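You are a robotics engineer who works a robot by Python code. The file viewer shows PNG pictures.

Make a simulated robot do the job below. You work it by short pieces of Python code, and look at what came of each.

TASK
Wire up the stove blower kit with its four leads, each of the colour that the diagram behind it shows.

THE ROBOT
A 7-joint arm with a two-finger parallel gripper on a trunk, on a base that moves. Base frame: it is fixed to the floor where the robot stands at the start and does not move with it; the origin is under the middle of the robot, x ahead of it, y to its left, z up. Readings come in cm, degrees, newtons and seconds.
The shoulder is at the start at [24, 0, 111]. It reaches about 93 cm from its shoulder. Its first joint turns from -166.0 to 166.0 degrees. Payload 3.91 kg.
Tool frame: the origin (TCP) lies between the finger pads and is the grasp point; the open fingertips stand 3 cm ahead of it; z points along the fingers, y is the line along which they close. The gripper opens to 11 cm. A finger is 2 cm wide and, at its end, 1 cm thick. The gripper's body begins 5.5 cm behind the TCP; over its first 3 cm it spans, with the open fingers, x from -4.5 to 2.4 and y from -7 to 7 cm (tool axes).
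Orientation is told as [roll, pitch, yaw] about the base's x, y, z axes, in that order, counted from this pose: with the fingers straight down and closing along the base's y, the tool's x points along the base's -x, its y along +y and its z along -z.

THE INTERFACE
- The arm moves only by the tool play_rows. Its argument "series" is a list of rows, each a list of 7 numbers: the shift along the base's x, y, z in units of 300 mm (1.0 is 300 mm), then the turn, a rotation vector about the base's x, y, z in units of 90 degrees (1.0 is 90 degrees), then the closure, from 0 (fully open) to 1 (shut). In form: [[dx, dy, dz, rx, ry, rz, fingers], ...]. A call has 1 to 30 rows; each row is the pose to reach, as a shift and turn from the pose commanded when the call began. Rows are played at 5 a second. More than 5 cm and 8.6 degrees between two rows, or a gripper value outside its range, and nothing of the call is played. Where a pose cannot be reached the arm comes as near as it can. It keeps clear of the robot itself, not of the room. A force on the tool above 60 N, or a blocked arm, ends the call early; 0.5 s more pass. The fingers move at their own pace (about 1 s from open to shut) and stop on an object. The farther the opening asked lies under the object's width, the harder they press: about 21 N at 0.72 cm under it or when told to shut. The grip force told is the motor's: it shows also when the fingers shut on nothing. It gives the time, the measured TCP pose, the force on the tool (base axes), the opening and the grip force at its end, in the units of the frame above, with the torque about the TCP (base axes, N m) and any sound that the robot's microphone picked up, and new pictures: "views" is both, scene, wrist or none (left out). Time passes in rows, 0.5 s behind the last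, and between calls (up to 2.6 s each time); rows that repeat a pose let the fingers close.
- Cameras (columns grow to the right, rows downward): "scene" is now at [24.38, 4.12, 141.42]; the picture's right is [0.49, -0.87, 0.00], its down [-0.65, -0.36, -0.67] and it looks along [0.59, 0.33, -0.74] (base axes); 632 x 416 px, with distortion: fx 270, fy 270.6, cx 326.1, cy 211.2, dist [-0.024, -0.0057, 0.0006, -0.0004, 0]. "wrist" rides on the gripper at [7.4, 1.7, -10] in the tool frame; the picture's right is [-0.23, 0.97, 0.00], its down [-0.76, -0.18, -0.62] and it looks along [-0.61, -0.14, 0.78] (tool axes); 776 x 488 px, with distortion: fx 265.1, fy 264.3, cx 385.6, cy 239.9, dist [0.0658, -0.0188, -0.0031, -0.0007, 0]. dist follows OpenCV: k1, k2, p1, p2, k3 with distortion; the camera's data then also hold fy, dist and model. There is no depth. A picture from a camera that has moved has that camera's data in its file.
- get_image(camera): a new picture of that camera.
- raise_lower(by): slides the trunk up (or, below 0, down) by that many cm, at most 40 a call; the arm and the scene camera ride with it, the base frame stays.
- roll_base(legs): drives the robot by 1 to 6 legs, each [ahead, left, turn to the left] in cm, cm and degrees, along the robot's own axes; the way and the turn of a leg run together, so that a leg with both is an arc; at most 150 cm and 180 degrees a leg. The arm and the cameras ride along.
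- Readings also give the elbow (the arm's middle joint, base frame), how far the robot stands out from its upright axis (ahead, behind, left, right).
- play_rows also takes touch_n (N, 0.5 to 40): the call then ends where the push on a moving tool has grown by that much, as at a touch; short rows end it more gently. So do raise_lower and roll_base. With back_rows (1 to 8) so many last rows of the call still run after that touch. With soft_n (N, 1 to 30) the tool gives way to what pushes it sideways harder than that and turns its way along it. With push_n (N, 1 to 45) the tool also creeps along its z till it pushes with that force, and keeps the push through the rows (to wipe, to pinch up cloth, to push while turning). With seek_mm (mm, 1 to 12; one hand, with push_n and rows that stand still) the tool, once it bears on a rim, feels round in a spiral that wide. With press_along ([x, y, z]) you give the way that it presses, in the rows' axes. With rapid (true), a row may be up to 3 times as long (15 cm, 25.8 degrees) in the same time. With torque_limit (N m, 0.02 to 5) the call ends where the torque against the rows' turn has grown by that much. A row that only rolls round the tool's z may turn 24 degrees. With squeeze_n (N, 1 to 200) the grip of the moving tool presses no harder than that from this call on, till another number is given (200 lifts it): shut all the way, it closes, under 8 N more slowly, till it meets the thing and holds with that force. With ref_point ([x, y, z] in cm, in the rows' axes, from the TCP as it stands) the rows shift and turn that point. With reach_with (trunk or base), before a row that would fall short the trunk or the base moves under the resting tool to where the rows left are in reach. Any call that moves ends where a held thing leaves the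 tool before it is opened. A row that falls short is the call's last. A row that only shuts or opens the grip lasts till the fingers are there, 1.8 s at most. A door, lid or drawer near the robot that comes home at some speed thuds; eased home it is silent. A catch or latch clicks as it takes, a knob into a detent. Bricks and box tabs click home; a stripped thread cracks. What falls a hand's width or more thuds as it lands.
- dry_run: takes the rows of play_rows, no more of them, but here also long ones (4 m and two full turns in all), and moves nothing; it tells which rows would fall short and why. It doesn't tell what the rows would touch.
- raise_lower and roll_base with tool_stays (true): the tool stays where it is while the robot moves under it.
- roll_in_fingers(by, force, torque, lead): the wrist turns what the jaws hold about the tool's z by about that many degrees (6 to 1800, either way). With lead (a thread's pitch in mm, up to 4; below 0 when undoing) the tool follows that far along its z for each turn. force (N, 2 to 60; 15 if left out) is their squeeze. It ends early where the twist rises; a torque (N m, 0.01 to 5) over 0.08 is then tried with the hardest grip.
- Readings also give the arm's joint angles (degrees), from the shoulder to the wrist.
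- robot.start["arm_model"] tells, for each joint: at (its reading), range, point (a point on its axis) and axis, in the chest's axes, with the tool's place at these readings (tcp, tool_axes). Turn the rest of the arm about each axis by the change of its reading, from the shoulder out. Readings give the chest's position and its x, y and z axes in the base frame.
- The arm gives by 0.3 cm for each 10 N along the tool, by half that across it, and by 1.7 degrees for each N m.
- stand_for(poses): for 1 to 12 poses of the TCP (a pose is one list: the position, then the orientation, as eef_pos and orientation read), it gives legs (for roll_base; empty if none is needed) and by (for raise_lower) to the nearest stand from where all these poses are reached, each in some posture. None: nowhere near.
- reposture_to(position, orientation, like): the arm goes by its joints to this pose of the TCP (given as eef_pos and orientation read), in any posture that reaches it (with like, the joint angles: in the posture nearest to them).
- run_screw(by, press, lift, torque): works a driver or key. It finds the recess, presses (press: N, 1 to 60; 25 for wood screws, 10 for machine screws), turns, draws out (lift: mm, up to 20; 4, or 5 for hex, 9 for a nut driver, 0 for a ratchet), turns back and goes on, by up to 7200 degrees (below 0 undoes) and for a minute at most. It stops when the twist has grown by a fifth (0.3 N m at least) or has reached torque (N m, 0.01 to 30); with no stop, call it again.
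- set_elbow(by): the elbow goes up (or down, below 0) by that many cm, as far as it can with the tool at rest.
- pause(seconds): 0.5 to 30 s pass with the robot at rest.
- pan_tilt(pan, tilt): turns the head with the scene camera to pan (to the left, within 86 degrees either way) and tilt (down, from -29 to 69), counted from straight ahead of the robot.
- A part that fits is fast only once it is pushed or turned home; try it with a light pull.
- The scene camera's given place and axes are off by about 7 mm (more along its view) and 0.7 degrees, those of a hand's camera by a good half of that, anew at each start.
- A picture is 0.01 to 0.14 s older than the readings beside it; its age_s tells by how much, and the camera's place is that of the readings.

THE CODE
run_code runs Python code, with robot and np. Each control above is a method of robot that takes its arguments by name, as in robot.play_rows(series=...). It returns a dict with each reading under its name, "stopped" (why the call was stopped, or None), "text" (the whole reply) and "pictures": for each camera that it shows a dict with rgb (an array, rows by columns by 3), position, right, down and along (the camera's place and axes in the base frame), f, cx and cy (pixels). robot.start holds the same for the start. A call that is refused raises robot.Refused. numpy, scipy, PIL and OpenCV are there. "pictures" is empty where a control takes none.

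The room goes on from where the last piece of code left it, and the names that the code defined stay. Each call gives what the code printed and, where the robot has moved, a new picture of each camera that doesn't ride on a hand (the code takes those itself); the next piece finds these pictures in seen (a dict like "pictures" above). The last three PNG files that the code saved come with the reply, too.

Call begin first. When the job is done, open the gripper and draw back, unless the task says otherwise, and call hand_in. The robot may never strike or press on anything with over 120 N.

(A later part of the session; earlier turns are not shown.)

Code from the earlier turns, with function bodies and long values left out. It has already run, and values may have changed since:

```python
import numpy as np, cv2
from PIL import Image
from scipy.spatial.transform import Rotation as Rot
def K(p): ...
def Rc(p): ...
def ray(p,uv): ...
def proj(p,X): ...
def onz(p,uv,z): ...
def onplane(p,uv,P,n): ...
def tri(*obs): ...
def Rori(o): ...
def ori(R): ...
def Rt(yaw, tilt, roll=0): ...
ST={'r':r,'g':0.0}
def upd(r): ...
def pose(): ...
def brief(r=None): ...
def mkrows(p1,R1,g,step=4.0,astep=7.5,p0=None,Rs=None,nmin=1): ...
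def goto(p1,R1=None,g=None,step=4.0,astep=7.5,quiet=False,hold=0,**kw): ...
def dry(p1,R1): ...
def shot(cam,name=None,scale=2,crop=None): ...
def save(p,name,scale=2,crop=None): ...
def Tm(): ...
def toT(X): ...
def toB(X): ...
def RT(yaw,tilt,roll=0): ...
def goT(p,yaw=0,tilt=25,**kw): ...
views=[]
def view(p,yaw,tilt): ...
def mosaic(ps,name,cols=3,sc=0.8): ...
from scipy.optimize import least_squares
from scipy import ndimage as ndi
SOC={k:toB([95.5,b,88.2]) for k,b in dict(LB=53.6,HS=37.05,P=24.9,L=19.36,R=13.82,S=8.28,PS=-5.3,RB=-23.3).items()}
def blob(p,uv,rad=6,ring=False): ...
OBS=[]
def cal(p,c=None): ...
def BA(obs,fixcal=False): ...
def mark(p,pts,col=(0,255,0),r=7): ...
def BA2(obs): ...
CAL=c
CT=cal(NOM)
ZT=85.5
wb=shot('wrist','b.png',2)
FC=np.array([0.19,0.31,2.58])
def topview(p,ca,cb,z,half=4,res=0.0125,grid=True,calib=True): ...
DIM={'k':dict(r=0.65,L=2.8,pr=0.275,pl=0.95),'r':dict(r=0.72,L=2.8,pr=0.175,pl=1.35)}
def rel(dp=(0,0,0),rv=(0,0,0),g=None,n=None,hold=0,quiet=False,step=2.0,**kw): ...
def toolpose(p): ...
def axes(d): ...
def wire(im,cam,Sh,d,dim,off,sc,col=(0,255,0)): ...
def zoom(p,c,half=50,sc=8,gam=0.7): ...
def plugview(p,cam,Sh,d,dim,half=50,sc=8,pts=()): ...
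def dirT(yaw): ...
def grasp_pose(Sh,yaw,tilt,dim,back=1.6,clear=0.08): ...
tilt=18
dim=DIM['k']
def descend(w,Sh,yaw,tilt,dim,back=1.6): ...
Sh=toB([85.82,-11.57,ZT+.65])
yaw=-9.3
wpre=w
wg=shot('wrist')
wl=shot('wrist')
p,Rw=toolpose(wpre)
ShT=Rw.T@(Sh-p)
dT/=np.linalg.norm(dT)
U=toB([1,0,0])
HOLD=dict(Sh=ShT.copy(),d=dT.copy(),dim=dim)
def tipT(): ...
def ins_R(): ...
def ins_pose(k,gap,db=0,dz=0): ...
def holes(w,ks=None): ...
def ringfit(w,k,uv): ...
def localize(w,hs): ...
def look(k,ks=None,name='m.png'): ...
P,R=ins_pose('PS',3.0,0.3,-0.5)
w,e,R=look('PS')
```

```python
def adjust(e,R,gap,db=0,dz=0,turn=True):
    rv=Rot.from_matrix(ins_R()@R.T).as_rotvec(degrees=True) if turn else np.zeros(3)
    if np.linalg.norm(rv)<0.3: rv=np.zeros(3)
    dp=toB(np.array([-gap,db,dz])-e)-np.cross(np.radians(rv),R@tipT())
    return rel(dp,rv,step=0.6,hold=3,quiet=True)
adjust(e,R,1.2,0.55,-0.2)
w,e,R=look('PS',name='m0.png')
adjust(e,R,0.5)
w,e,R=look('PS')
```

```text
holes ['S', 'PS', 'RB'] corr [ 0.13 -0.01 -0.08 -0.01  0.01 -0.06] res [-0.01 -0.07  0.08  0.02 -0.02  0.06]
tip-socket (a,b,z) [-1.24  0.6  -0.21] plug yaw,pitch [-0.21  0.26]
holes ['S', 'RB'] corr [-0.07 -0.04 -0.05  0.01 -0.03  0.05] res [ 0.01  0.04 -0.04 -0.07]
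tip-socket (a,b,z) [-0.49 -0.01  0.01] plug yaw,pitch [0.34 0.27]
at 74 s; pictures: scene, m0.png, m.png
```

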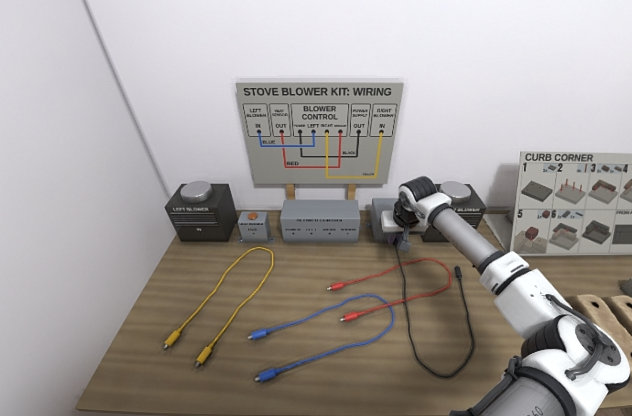

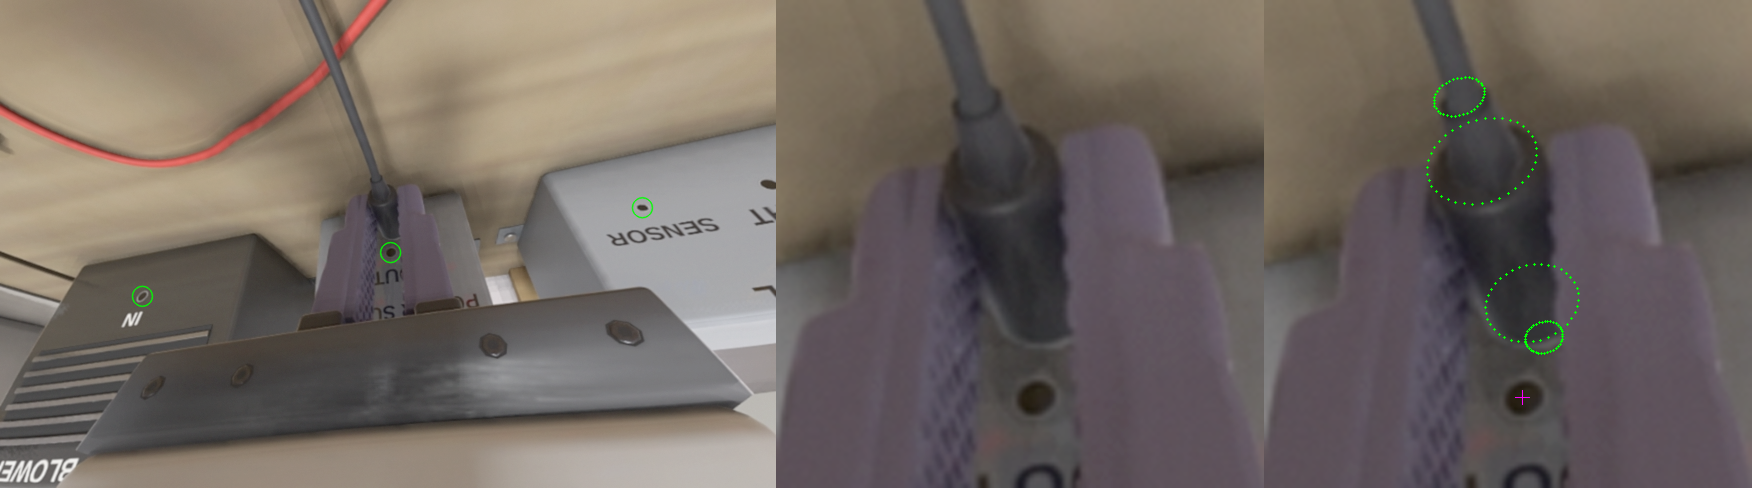

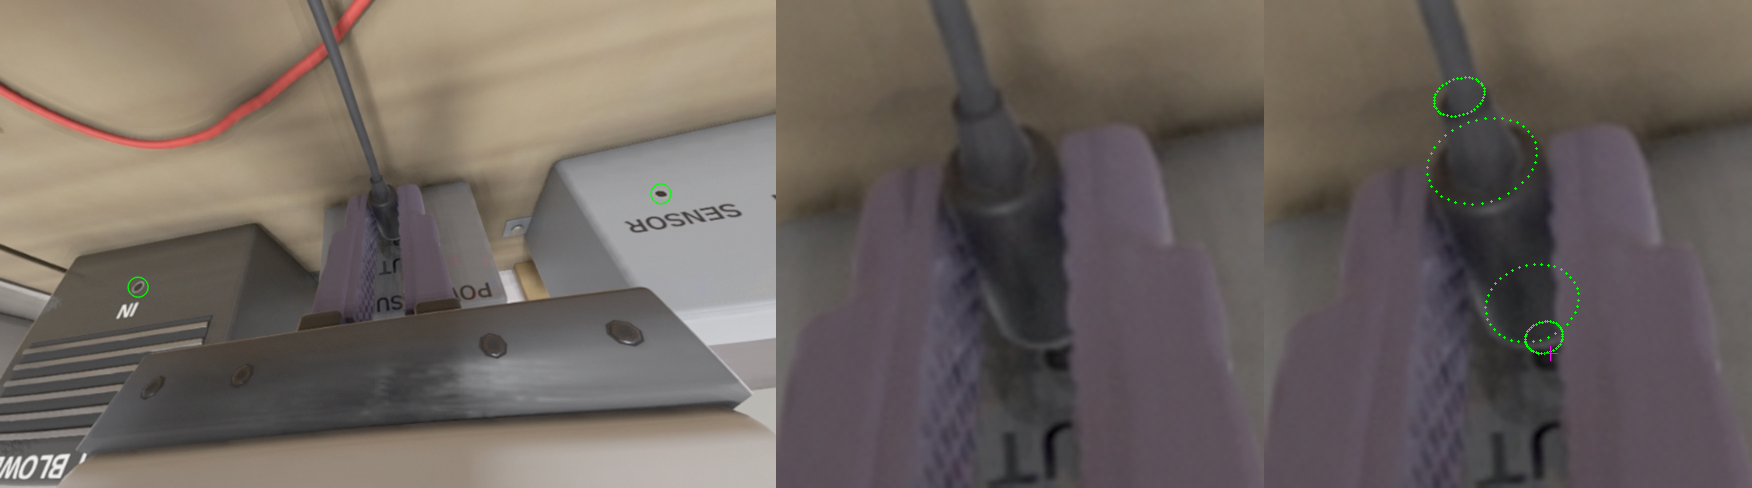

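```python
r=rel(U*1.3,n=16,touch_n=4)
print(toT(r['contact_force']))
w,e,R=look('PS')
```

```text
t 75.5 pos [90.46, 15.22, 91.43] ori [0.2, -18.2, 12.6] F [-0.8, -0.3, 3.2] T [-0.03, -0.05, 0.01] w 1.36 20.5 
   q [68.7, 80.7, -86.6, 93.3, -106.7, 77.2, -154.8] elb [53.37, -5.51, 109.14] STOP: stopped in row 5: the force on the tool changed by as much as was asked; the commanded pose now lies on the row's line, as far along as the tool got
   > joints allow a turn about the tool's z of: [360.0, -20.0]
   > stopped in row 5: the force on the tool changed by as much as was asked; the commanded pose now lies on the row's line, as far along as the tool got
[-0.85 -0.12  3.2 ]
holes ['S', 'RB'] corr [ 0.02  0.03  0.02 -0.01  0.01 -0.02] res [-0.   -0.01  0.01  0.03]
tip-socket (a,b,z) [-0.27  0.02  0.21] plug yaw,pitch [0.38 0.33]
at 76 s; pictures: scene, m.png
```

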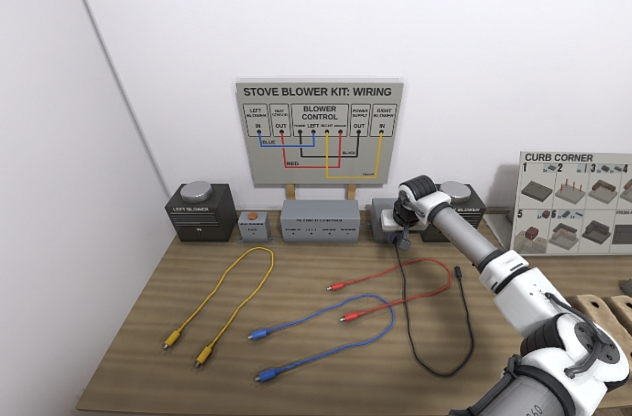

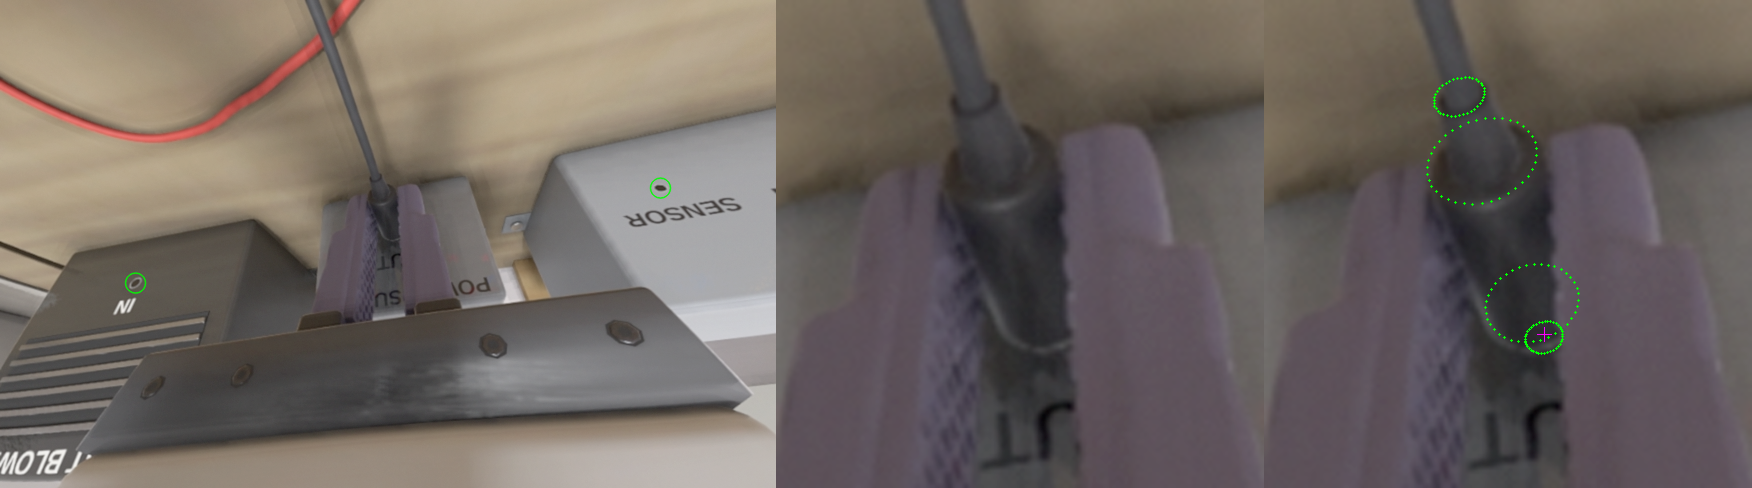

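```python
def mf(s=1.0):
    r=upd(robot.pause(seconds=s)); return toT(r['mean force'])
print(mf())
wk=shot('wrist')
mosaic([topview(v,83.5,-20,ZT+.65,half=4) for v in (views[6],views[7],views[10],views[8],wb,wl)],'m.png',3,1.0)
```

```text
[-0.73  1.2   3.12]
at 76 s; pictures: scene, m.png
```

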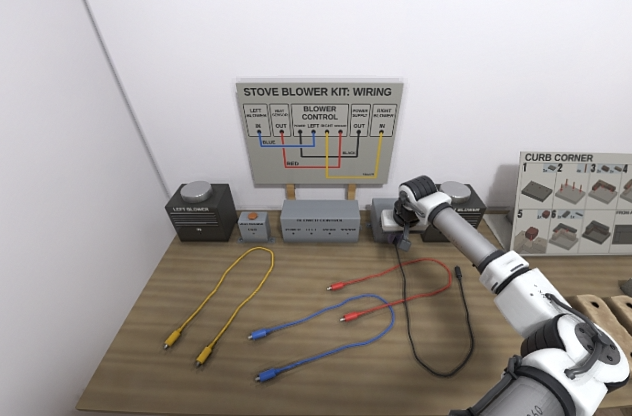

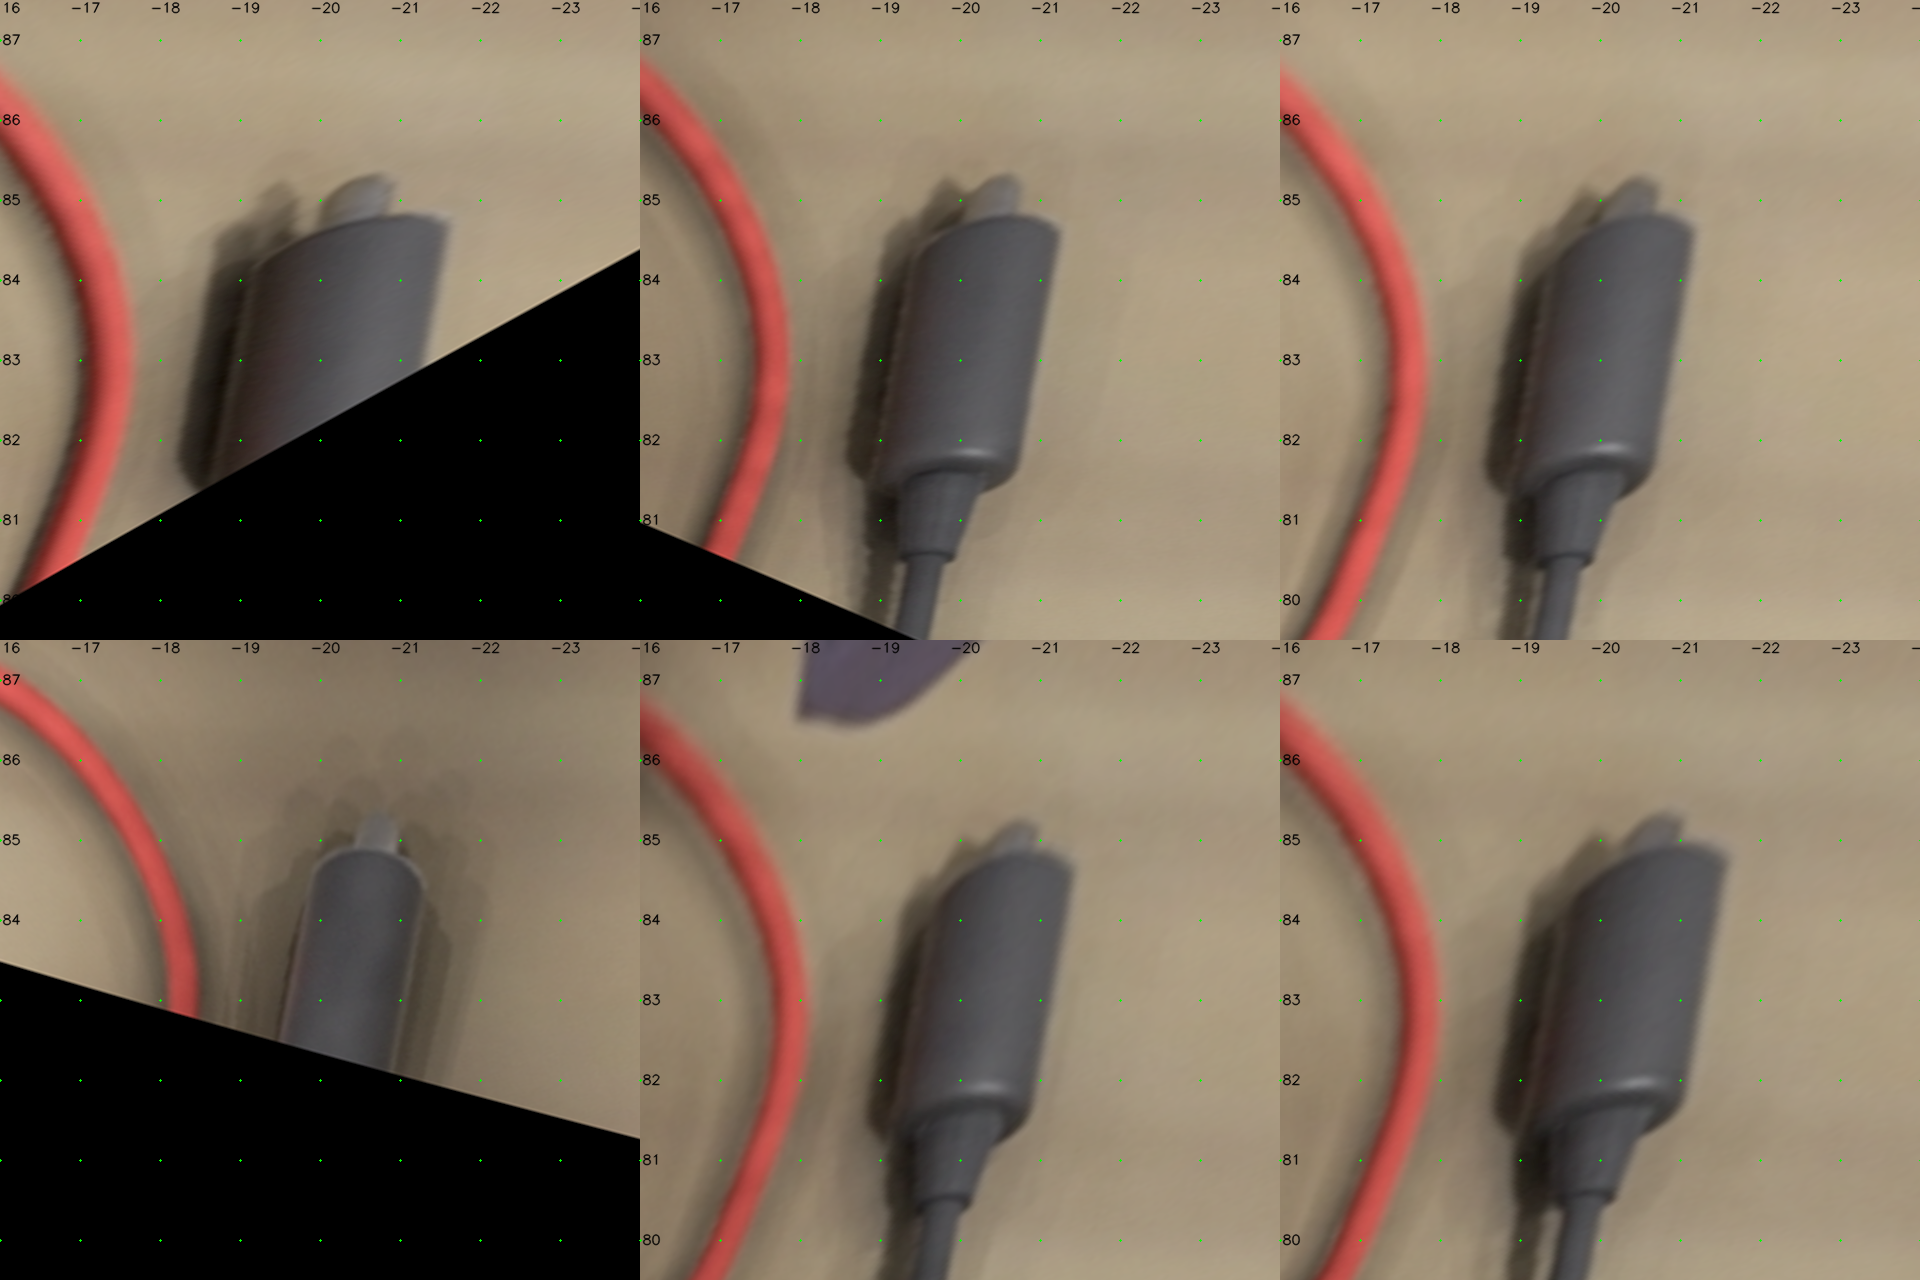

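```python
def step(da=0,db=0,dz=0,tn=10):
    r=rel(toB([da,db,dz]),n=2,hold=4,quiet=True,touch_n=tn)
    F=toT(r.get('mean force',r['contact_force'])); print('step',da,round(db,3),round(dz,3),'pos',toT(r['eef_pos']),'F',F,'T',toT(r['ft_torque']),[l for l in r['text'].split('\n') if 'sound' in l or 'click' in l or 'heard' in l]); return F
F=step(0,0.03,0.1)
w,e,R=look('PS',name='m0.png')
F=step(0.15,0,0)
w,e,R=look('PS')
```

```text
step 0 0.03 0.1 pos [91.63 -4.29 91.42] F [-0.01  2.18  2.54] T [ 0.07 -0.08  0.11] []
holes ['S', 'RB'] corr [-0.   -0.12 -0.09  0.01  0.   -0.12] res [-0.01 -0.13  0.01  0.12]
tip-socket (a,b,z) [-0.27 -0.02  0.22] plug yaw,pitch [0.66 0.3 ]
step 0.15 0 0 pos [91.63 -4.27 91.44] F [0.17 1.17 0.21] T [0.02 0.03 0.06] []
holes ['S', 'RB'] corr [-0.   -0.01 -0.11 -0.   -0.   -0.02] res [ 0.01 -0.02 -0.02  0.02]
tip-socket (a,b,z) [-0.28  0.01  0.22] plug yaw,pitch [0.38 0.26]
at 79 s; pictures: scene, m0.png, m.png
```

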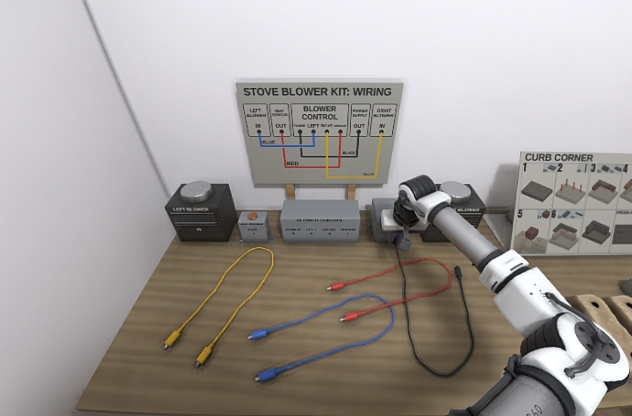

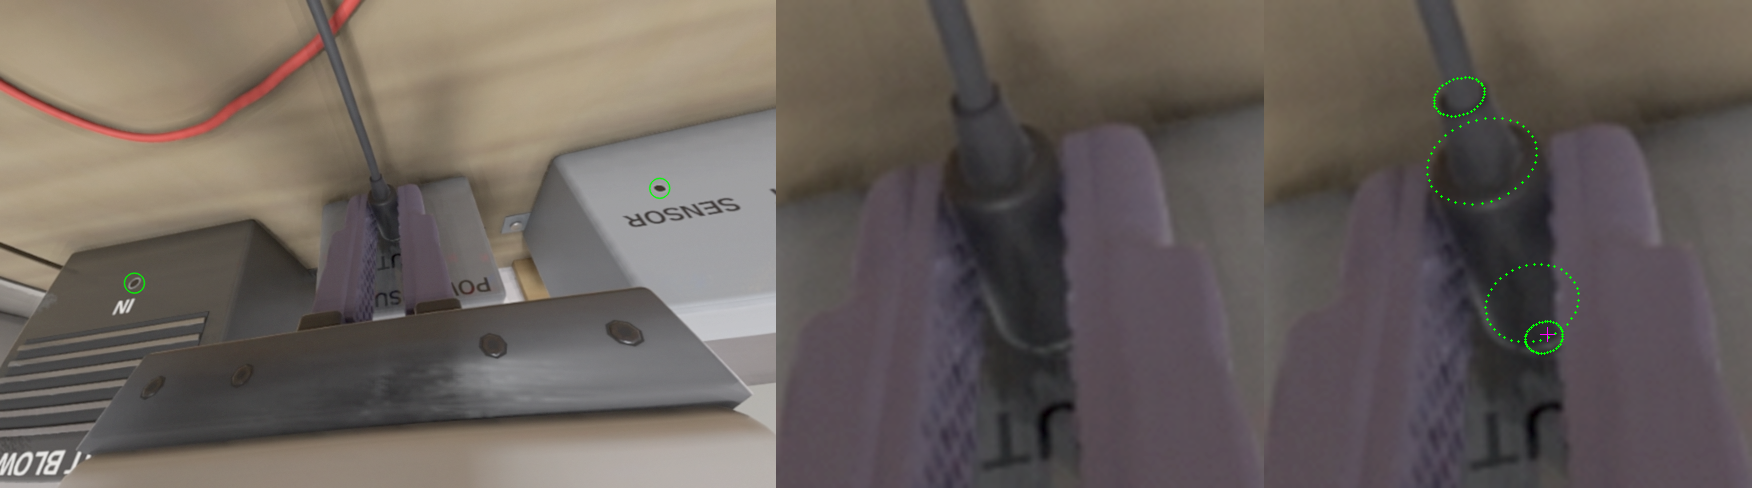

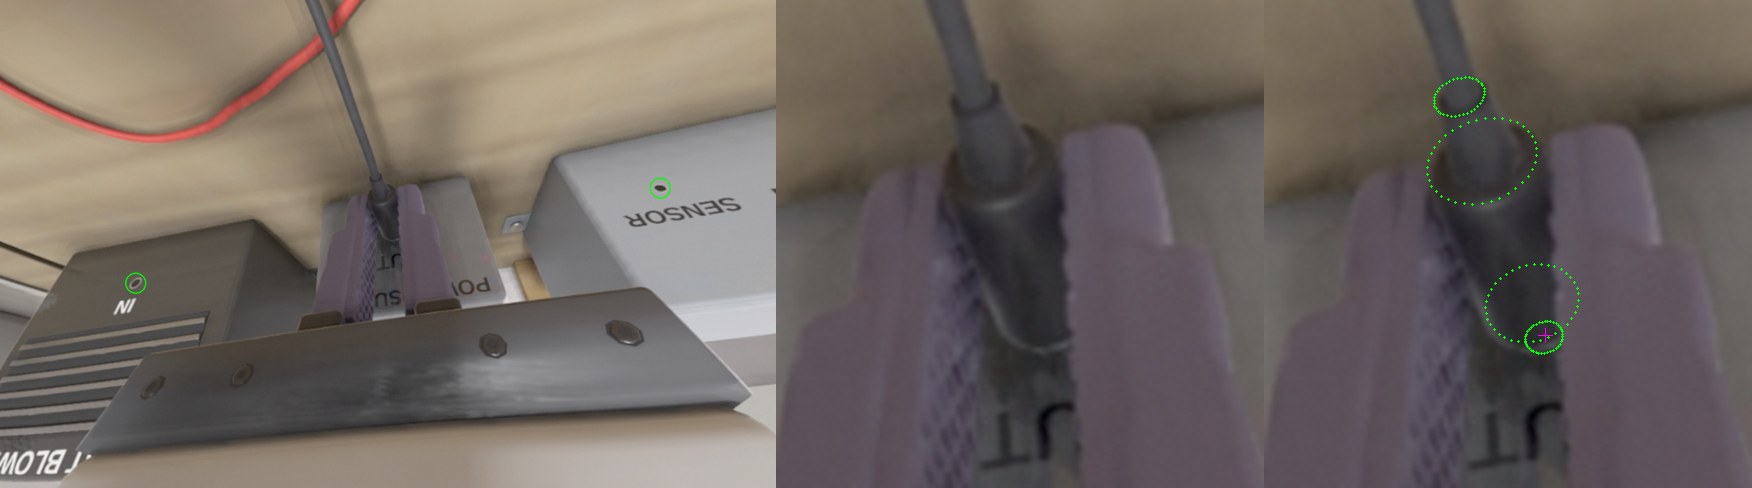

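```python
r=rel(U*1.0,n=12,touch_n=8,hold=2)
print(toT(r['contact_force']))
w,e,R=look('PS')
```

```text
t 81.0 pos [90.78, 15.25, 91.53] ori [0.1, -18.0, 12.6] F [1.0, -0.5, 2.4] T [0.04, -0.09, -0.04] w 1.36 21.0 
   q [68.2, 80.9, -86.6, 92.6, -106.4, 77.3, -155.0] elb [53.93, -4.79, 108.94] STOP: stopped in row 6: the force on the tool changed by as much as was asked; the commanded pose now lies on the row's line, as far along as the tool got
   > joints allow a turn about the tool's z of: [360.0, -20.0]
   > stopped in row 6: the force on the tool changed by as much as was asked; the commanded pose now lies on the row's line, as far along as the tool got
[ 0.87 -0.7   2.4 ]
holes ['S', 'RB'] corr [-0.12 -0.03  0.05 -0.01 -0.04 -0.06] res [-0.03 -0.05 -0.    0.06]
tip-socket (a,b,z) [-0.03  0.01  0.22] plug yaw,pitch [0.44 0.04]
at 81 s; pictures: scene, m.png
```

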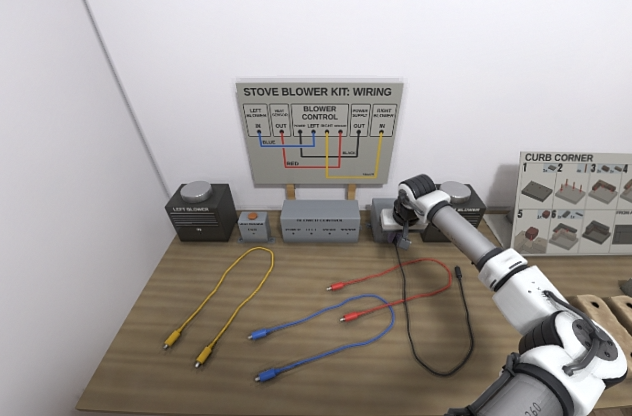

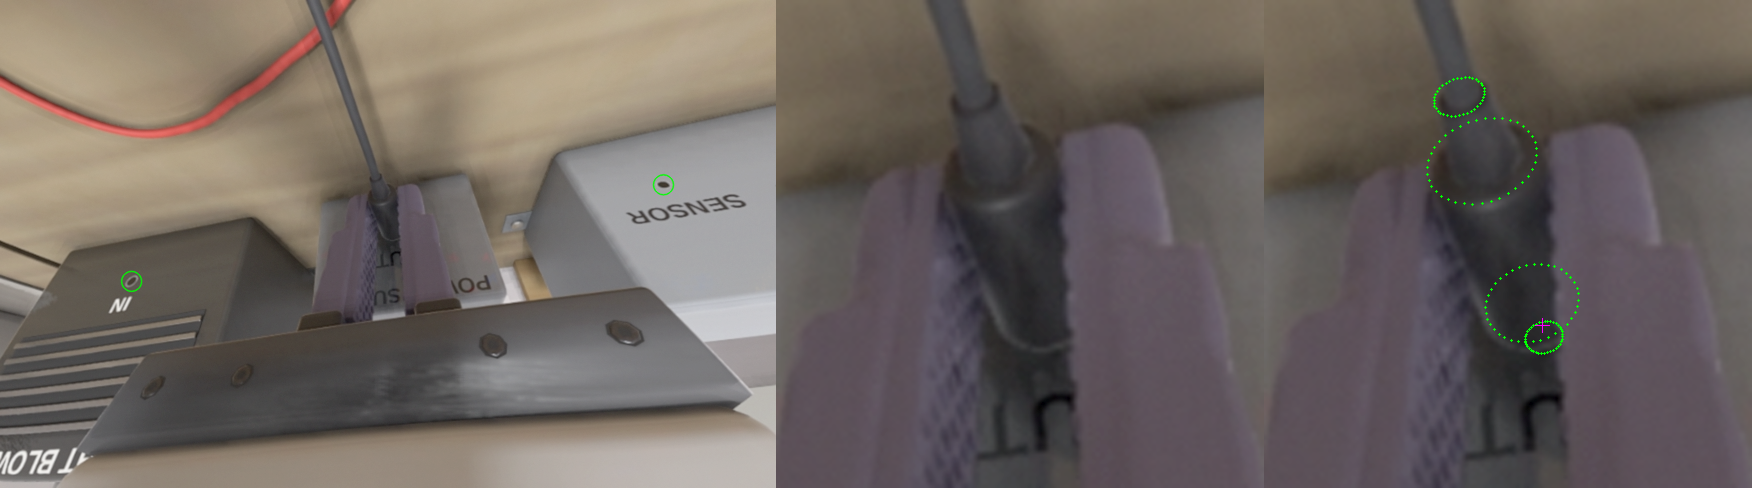

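```python
def push(n=14,rows=15,**kw):
    r=upd(robot.play_rows(series=[[0,0,0,0,0,0,ST['g']]]*rows,push_n=n,press_along=[float(x) for x in U],**kw)); brief(r); print('F',toT(r.get('mean force',r['contact_force'])),'pos',toT(r['eef_pos'])); return r
r=push(14)
w,e,R=look('PS')
```

```text
t 84.3 pos [91.21, 15.47, 91.53] ori [0.2, -17.0, 12.4] F [-14.9, -1.9, 3.6] T [-0.02, 0.36, -0.03] w 1.36 20.9 
   q [66.7, 81.3, -86.5, 90.3, -105.4, 78.0, -155.8] elb [54.61, -4.37, 109.04]  
   > mean force: [-10.37, -1.87, 3.0]
   > joints allow a turn about the tool's z of: [360.0, -10.0]
   > heard: snap
F [-10.53   0.37   3.  ] pos [92.42 -4.19 91.53]
holes ['S', 'RB'] corr [-0.06 -0.1  -0.    0.01 -0.02 -0.06] res [-0.02 -0.06 -0.    0.05]
tip-socket (a,b,z) [0.44 0.01 0.24] plug yaw,pitch [ 0.44 -1.02]
at 84 s; pictures: scene, m.png
```

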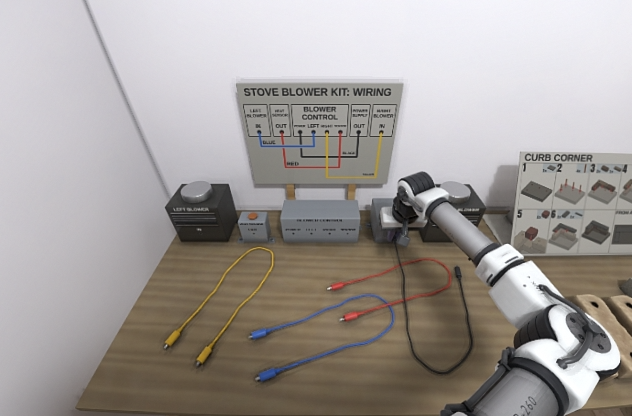

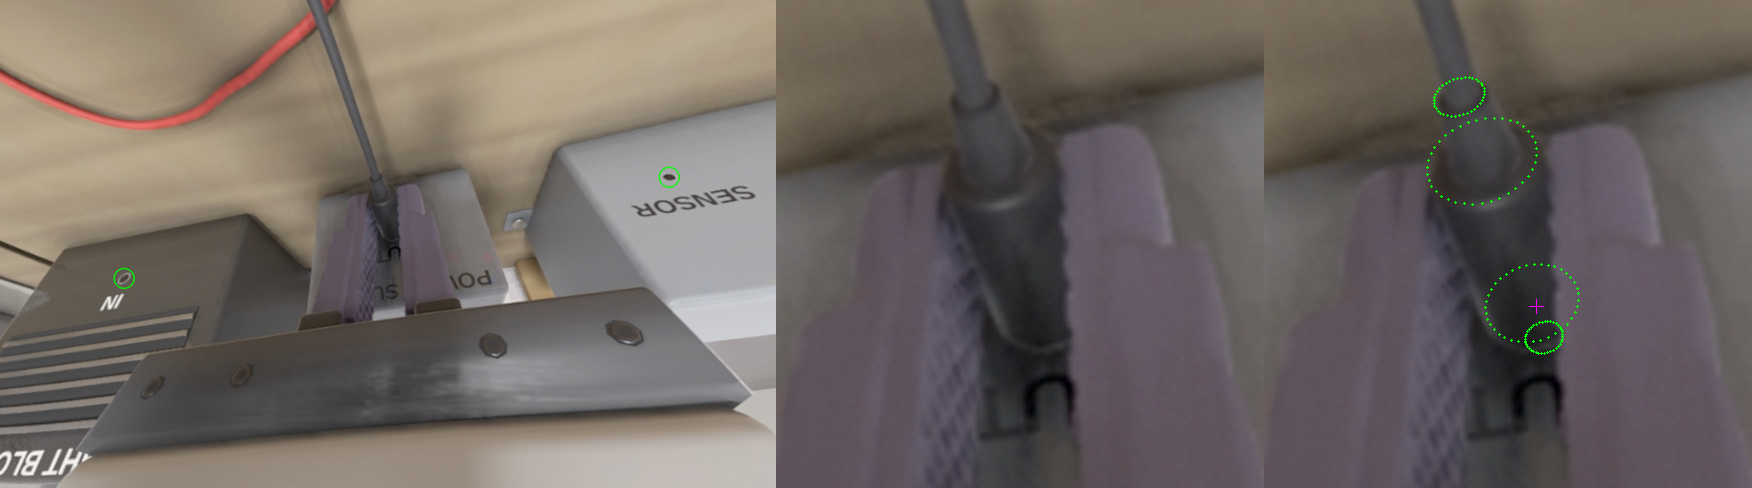

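```python
q,p_,R_=localize(w,holes(w)); print('socket in tool',R_.T@(SOC['PS']-p_),'model',HOLD['Sh'])
def release():
    F=mf(0.6); print('F before',F)
    for i in range(3):
        if F[0]>-3: break
        F=step(max(-0.4,F[0]*0.025),0,0,tn=30)
    rel(g=0.72,n=1,hold=3,quiet=True)
    r=rel(toB([-1.0,0,4.0]),step=0.8,hold=1,touch_n=6)
release()
goT([86,-6,97],-35,10,hold=2)
ws=shot('wrist'); hs=holes(ws); q,_,_=localize(ws,hs)
DIM['k']=dict(r=0.675,L=3.0,pr=0.275,pl=0.9)
mosaic(list(plugview(ws,q,SOC['PS'],U,DIM['k'],half=45)),'m.png',2,1.0); save(ws,'w.png',1.5)
```

```text
holes ['S', 'RB'] corr [-0.06 -0.1  -0.    0.01 -0.02 -0.06] res [-0.02 -0.06 -0.    0.05]
socket in tool [-1.63  0.31  2.97] model [-1.27  0.31  2.59]
F before [-15.94   0.77   3.24]
step -0.39844822472154645 0 0 pos [92.39 -4.18 91.5 ] F [-4.99  0.4   2.51] T [-0.01  0.11 -0.06] []
step -0.12468290493069674 0 0 pos [92.38 -4.18 91.49] F [-2.32 -0.05  2.02] T [ 0.01  0.07 -0.02] []
t 91.0 pos [90.28, 15.19, 95.25] ori [0.0, -17.7, 12.5] F [0.3, 0.0, -0.5] T [0.01, -0.01, 0.04] w 3.07 0.0 
   q [68.6, 84.2, -84.2, 93.8, -102.9, 80.1, -154.4] elb [54.04, -5.63, 111.7]  
   > joints allow a turn about the tool's z of: [350.0, -20.0]
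t 92.5 pos [85.43, 12.33, 97.09] ori [0.0, -10.0, -22.9] F [0.5, 0.3, 0.0] T [-0.02, 0.01, 0.02] w 3.07 0.1 
   q [71.3, 86.8, -83.3, 98.5, -101.1, 92.4, -117.7] elb [52.62, -6.62, 112.87]  
   > mean force: [-0.22, -0.62, -0.23]
   > joints allow a turn about the tool's z of: [300.0, -50.0]
   T: [86.1  -6.03 97.09]
holes ['S'] corr [-0.09 -0.21 -0.05  0.04 -0.   -0.05] res [-0.03 -0.06]
at 93 s; pictures: scene, m.png, w.png
```

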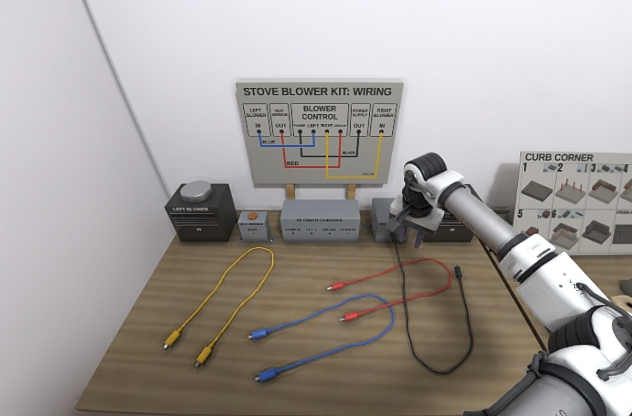

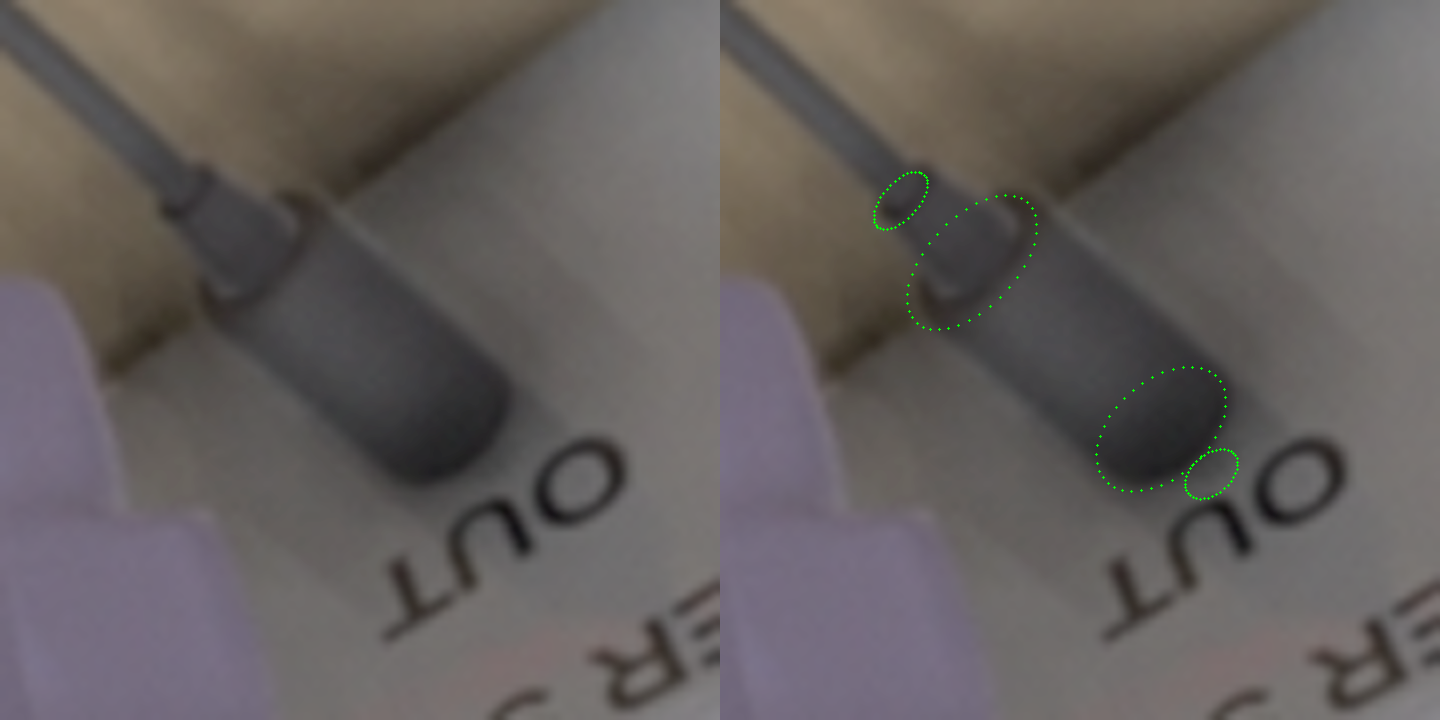

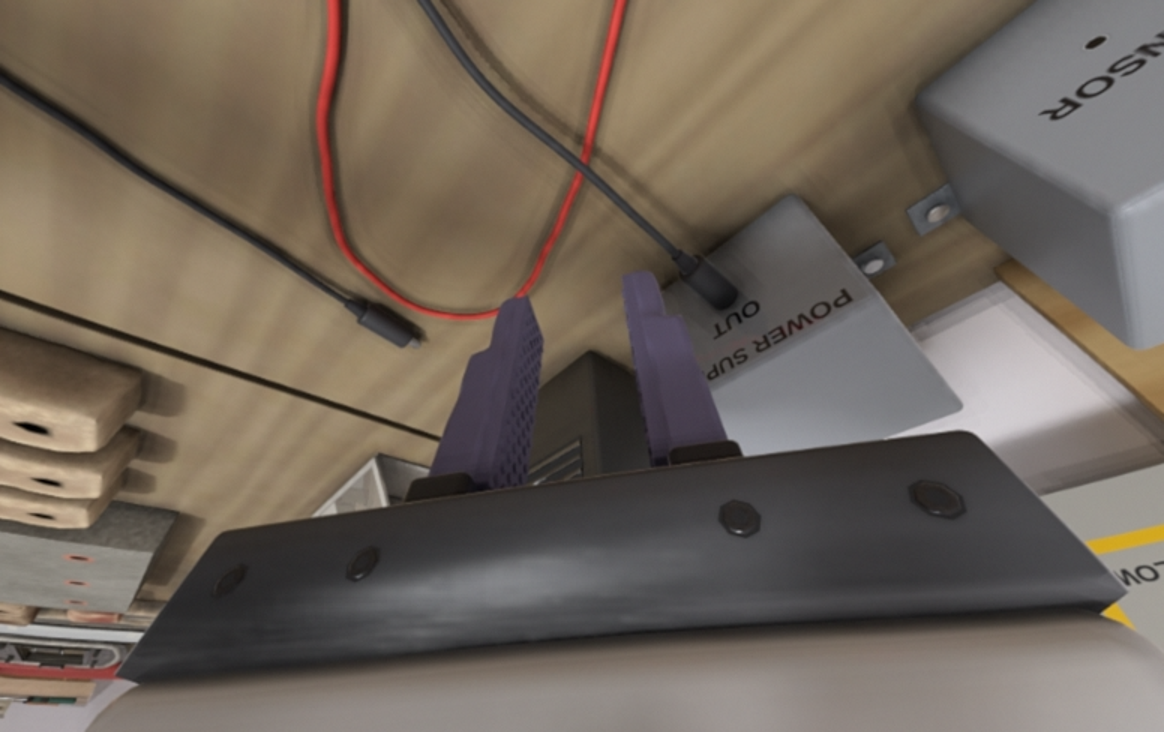

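```python
vs=[views[i] for i in (2,4,12,13)]
qs=[localize(v,{k:uv for p,k,uv in OBS if p is v})[0] for v in vs]
X0,e=tri((qs[0],((1378-1242)/.8,88/.8)),(qs[1],((884-621)/.8,(404-390)/.8)),(qs[2],((1476-1242)/.8,64/.8)),(qs[3],(358/.8,(419-390)/.8)));print(toT(X0),e)
ims=[];offs=[]
for v,q in zip(vs,qs):
    im,off,sc=zoom(v,proj(q,X0-dirT(105)*2.3)[0],half=60,sc=7); ims.append(im); offs.append(off)
print(offs)
mosaic(ims,'m.png',2,1.0)
```

```text
holes ['HS', 'P', 'L', 'R', 'S'] corr [ 0.04 -0.05  0.04 -0.    0.03 -0.04] res [-0.01 -0.05 -0.04 -0.03 -0.02  0.06  0.03 -0.01  0.11  0.03]
holes ['HS', 'P', 'L', 'R', 'S', 'PS'] corr [-0.   -0.02  0.04  0.01 -0.01  0.03] res [-0.01  0.06  0.01 -0.04 -0.03 -0.01  0.01 -0.    0.07  0.02 -0.04 -0.05]
holes ['S', 'R'] corr [-0.1   0.01 -0.01 -0.01 -0.03 -0.  ] res [-0.06  0.14 -0.   -0.11]
holes ['PS', 'R', 'L', 'P'] corr [ 0.    0.06 -0.04  0.01 -0.02 -0.04] res [-0.05  0.05  0.13  0.07  0.02 -0.09 -0.09 -0.04]
[77.78 15.66 85.92] [0.03, 0.05, 0.08, 0.09]
[array([107,  79]), array([237, -21]), array([230,  55]), array([347, -33])]
at 93 s; pictures: m.png
```

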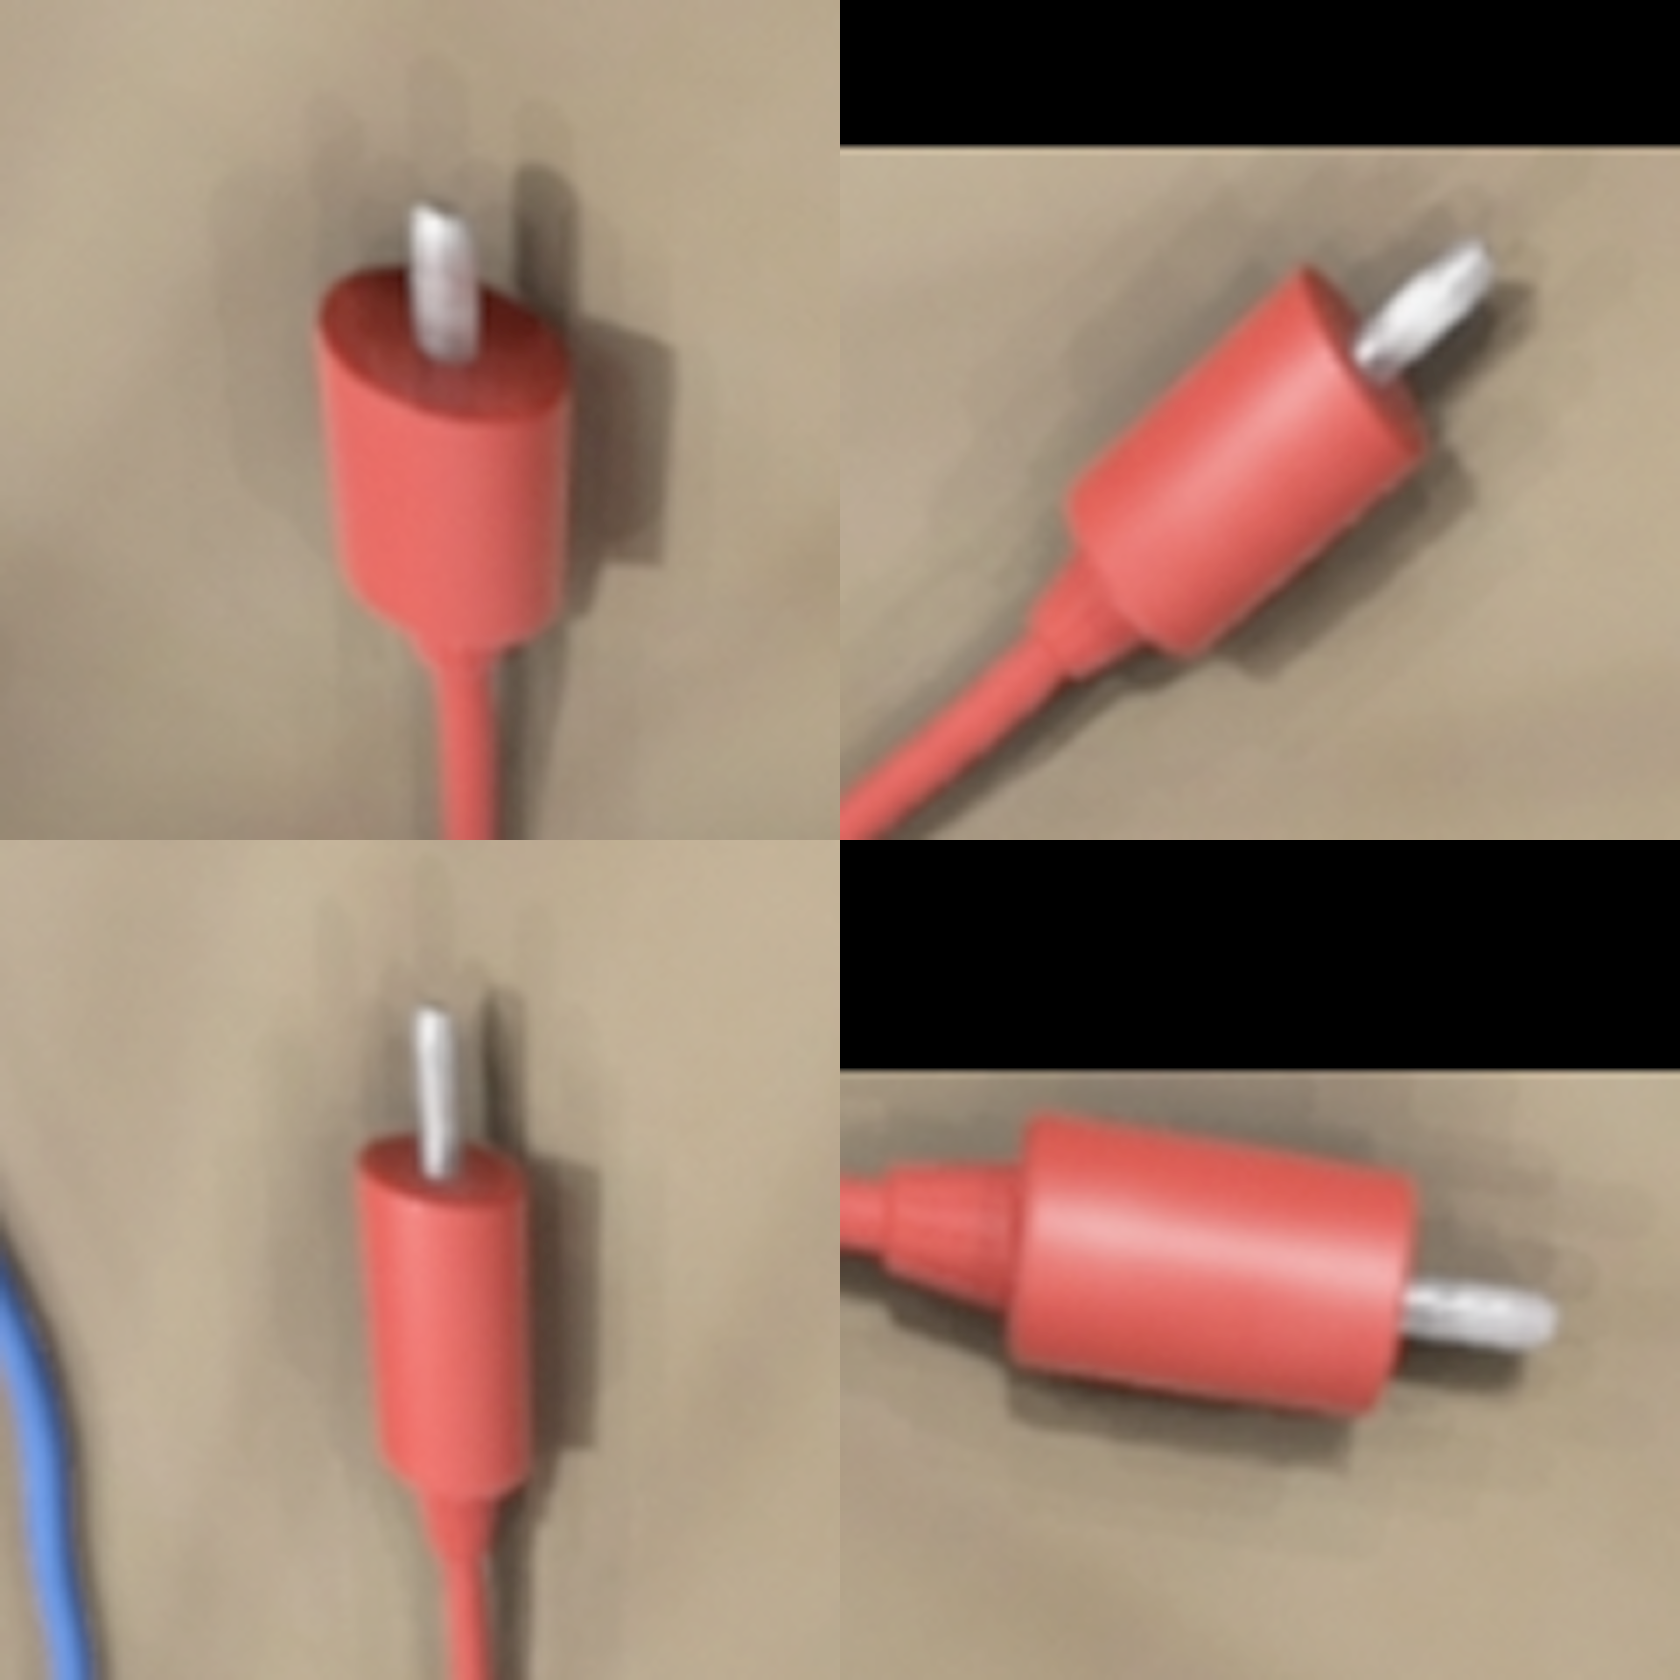

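```python
def px(i,x,y): return (np.array([x-840*(i%2),y-840*(i//2)])+0.5)/7-0.5+offs[i]
def T3(pl): 
    X,e=tri(*[(qs[i],px(i,*p)) for i,p in pl.items()]); print(toT(X),e); return X
tip=T3({0:(441,218),1:(1486,252),2:(433,1014),3:(1557,1322)})
sh=T3({0:(445,345),1:(1362,359),2:(442,1171),3:(1393,1296)})
re=T3({0:(455,592),1:(1127,585),2:(456,1464),3:(1022,1238)})
print(np.linalg.norm(tip-sh),np.linalg.norm(sh-re))
d=(tip-re)/np.linalg.norm(tip-re); print(toT(d))
DIM['r']=dict(r=0.68,L=2.9,pr=0.175,pl=1.4)
ims=[]
for v,q in zip(vs,qs): ims.append(plugview(v,q,sh,d,DIM['r'],half=60,sc=7)[1])
mosaic(ims,'m.png',2,1.0)
```

```text
[77.71 15.7  85.96] [0.01, 0.04, 0.1, 0.09]
[78.16 14.41 85.9 ] [0.01, 0.02, 0.09, 0.08]
[79.18 11.62 85.96] [0.02, 0.02, 0.07, 0.09]
1.3617598696572932 2.9753735859726307
[-0.34  0.94  0.  ]
at 93 s; pictures: m.png
```

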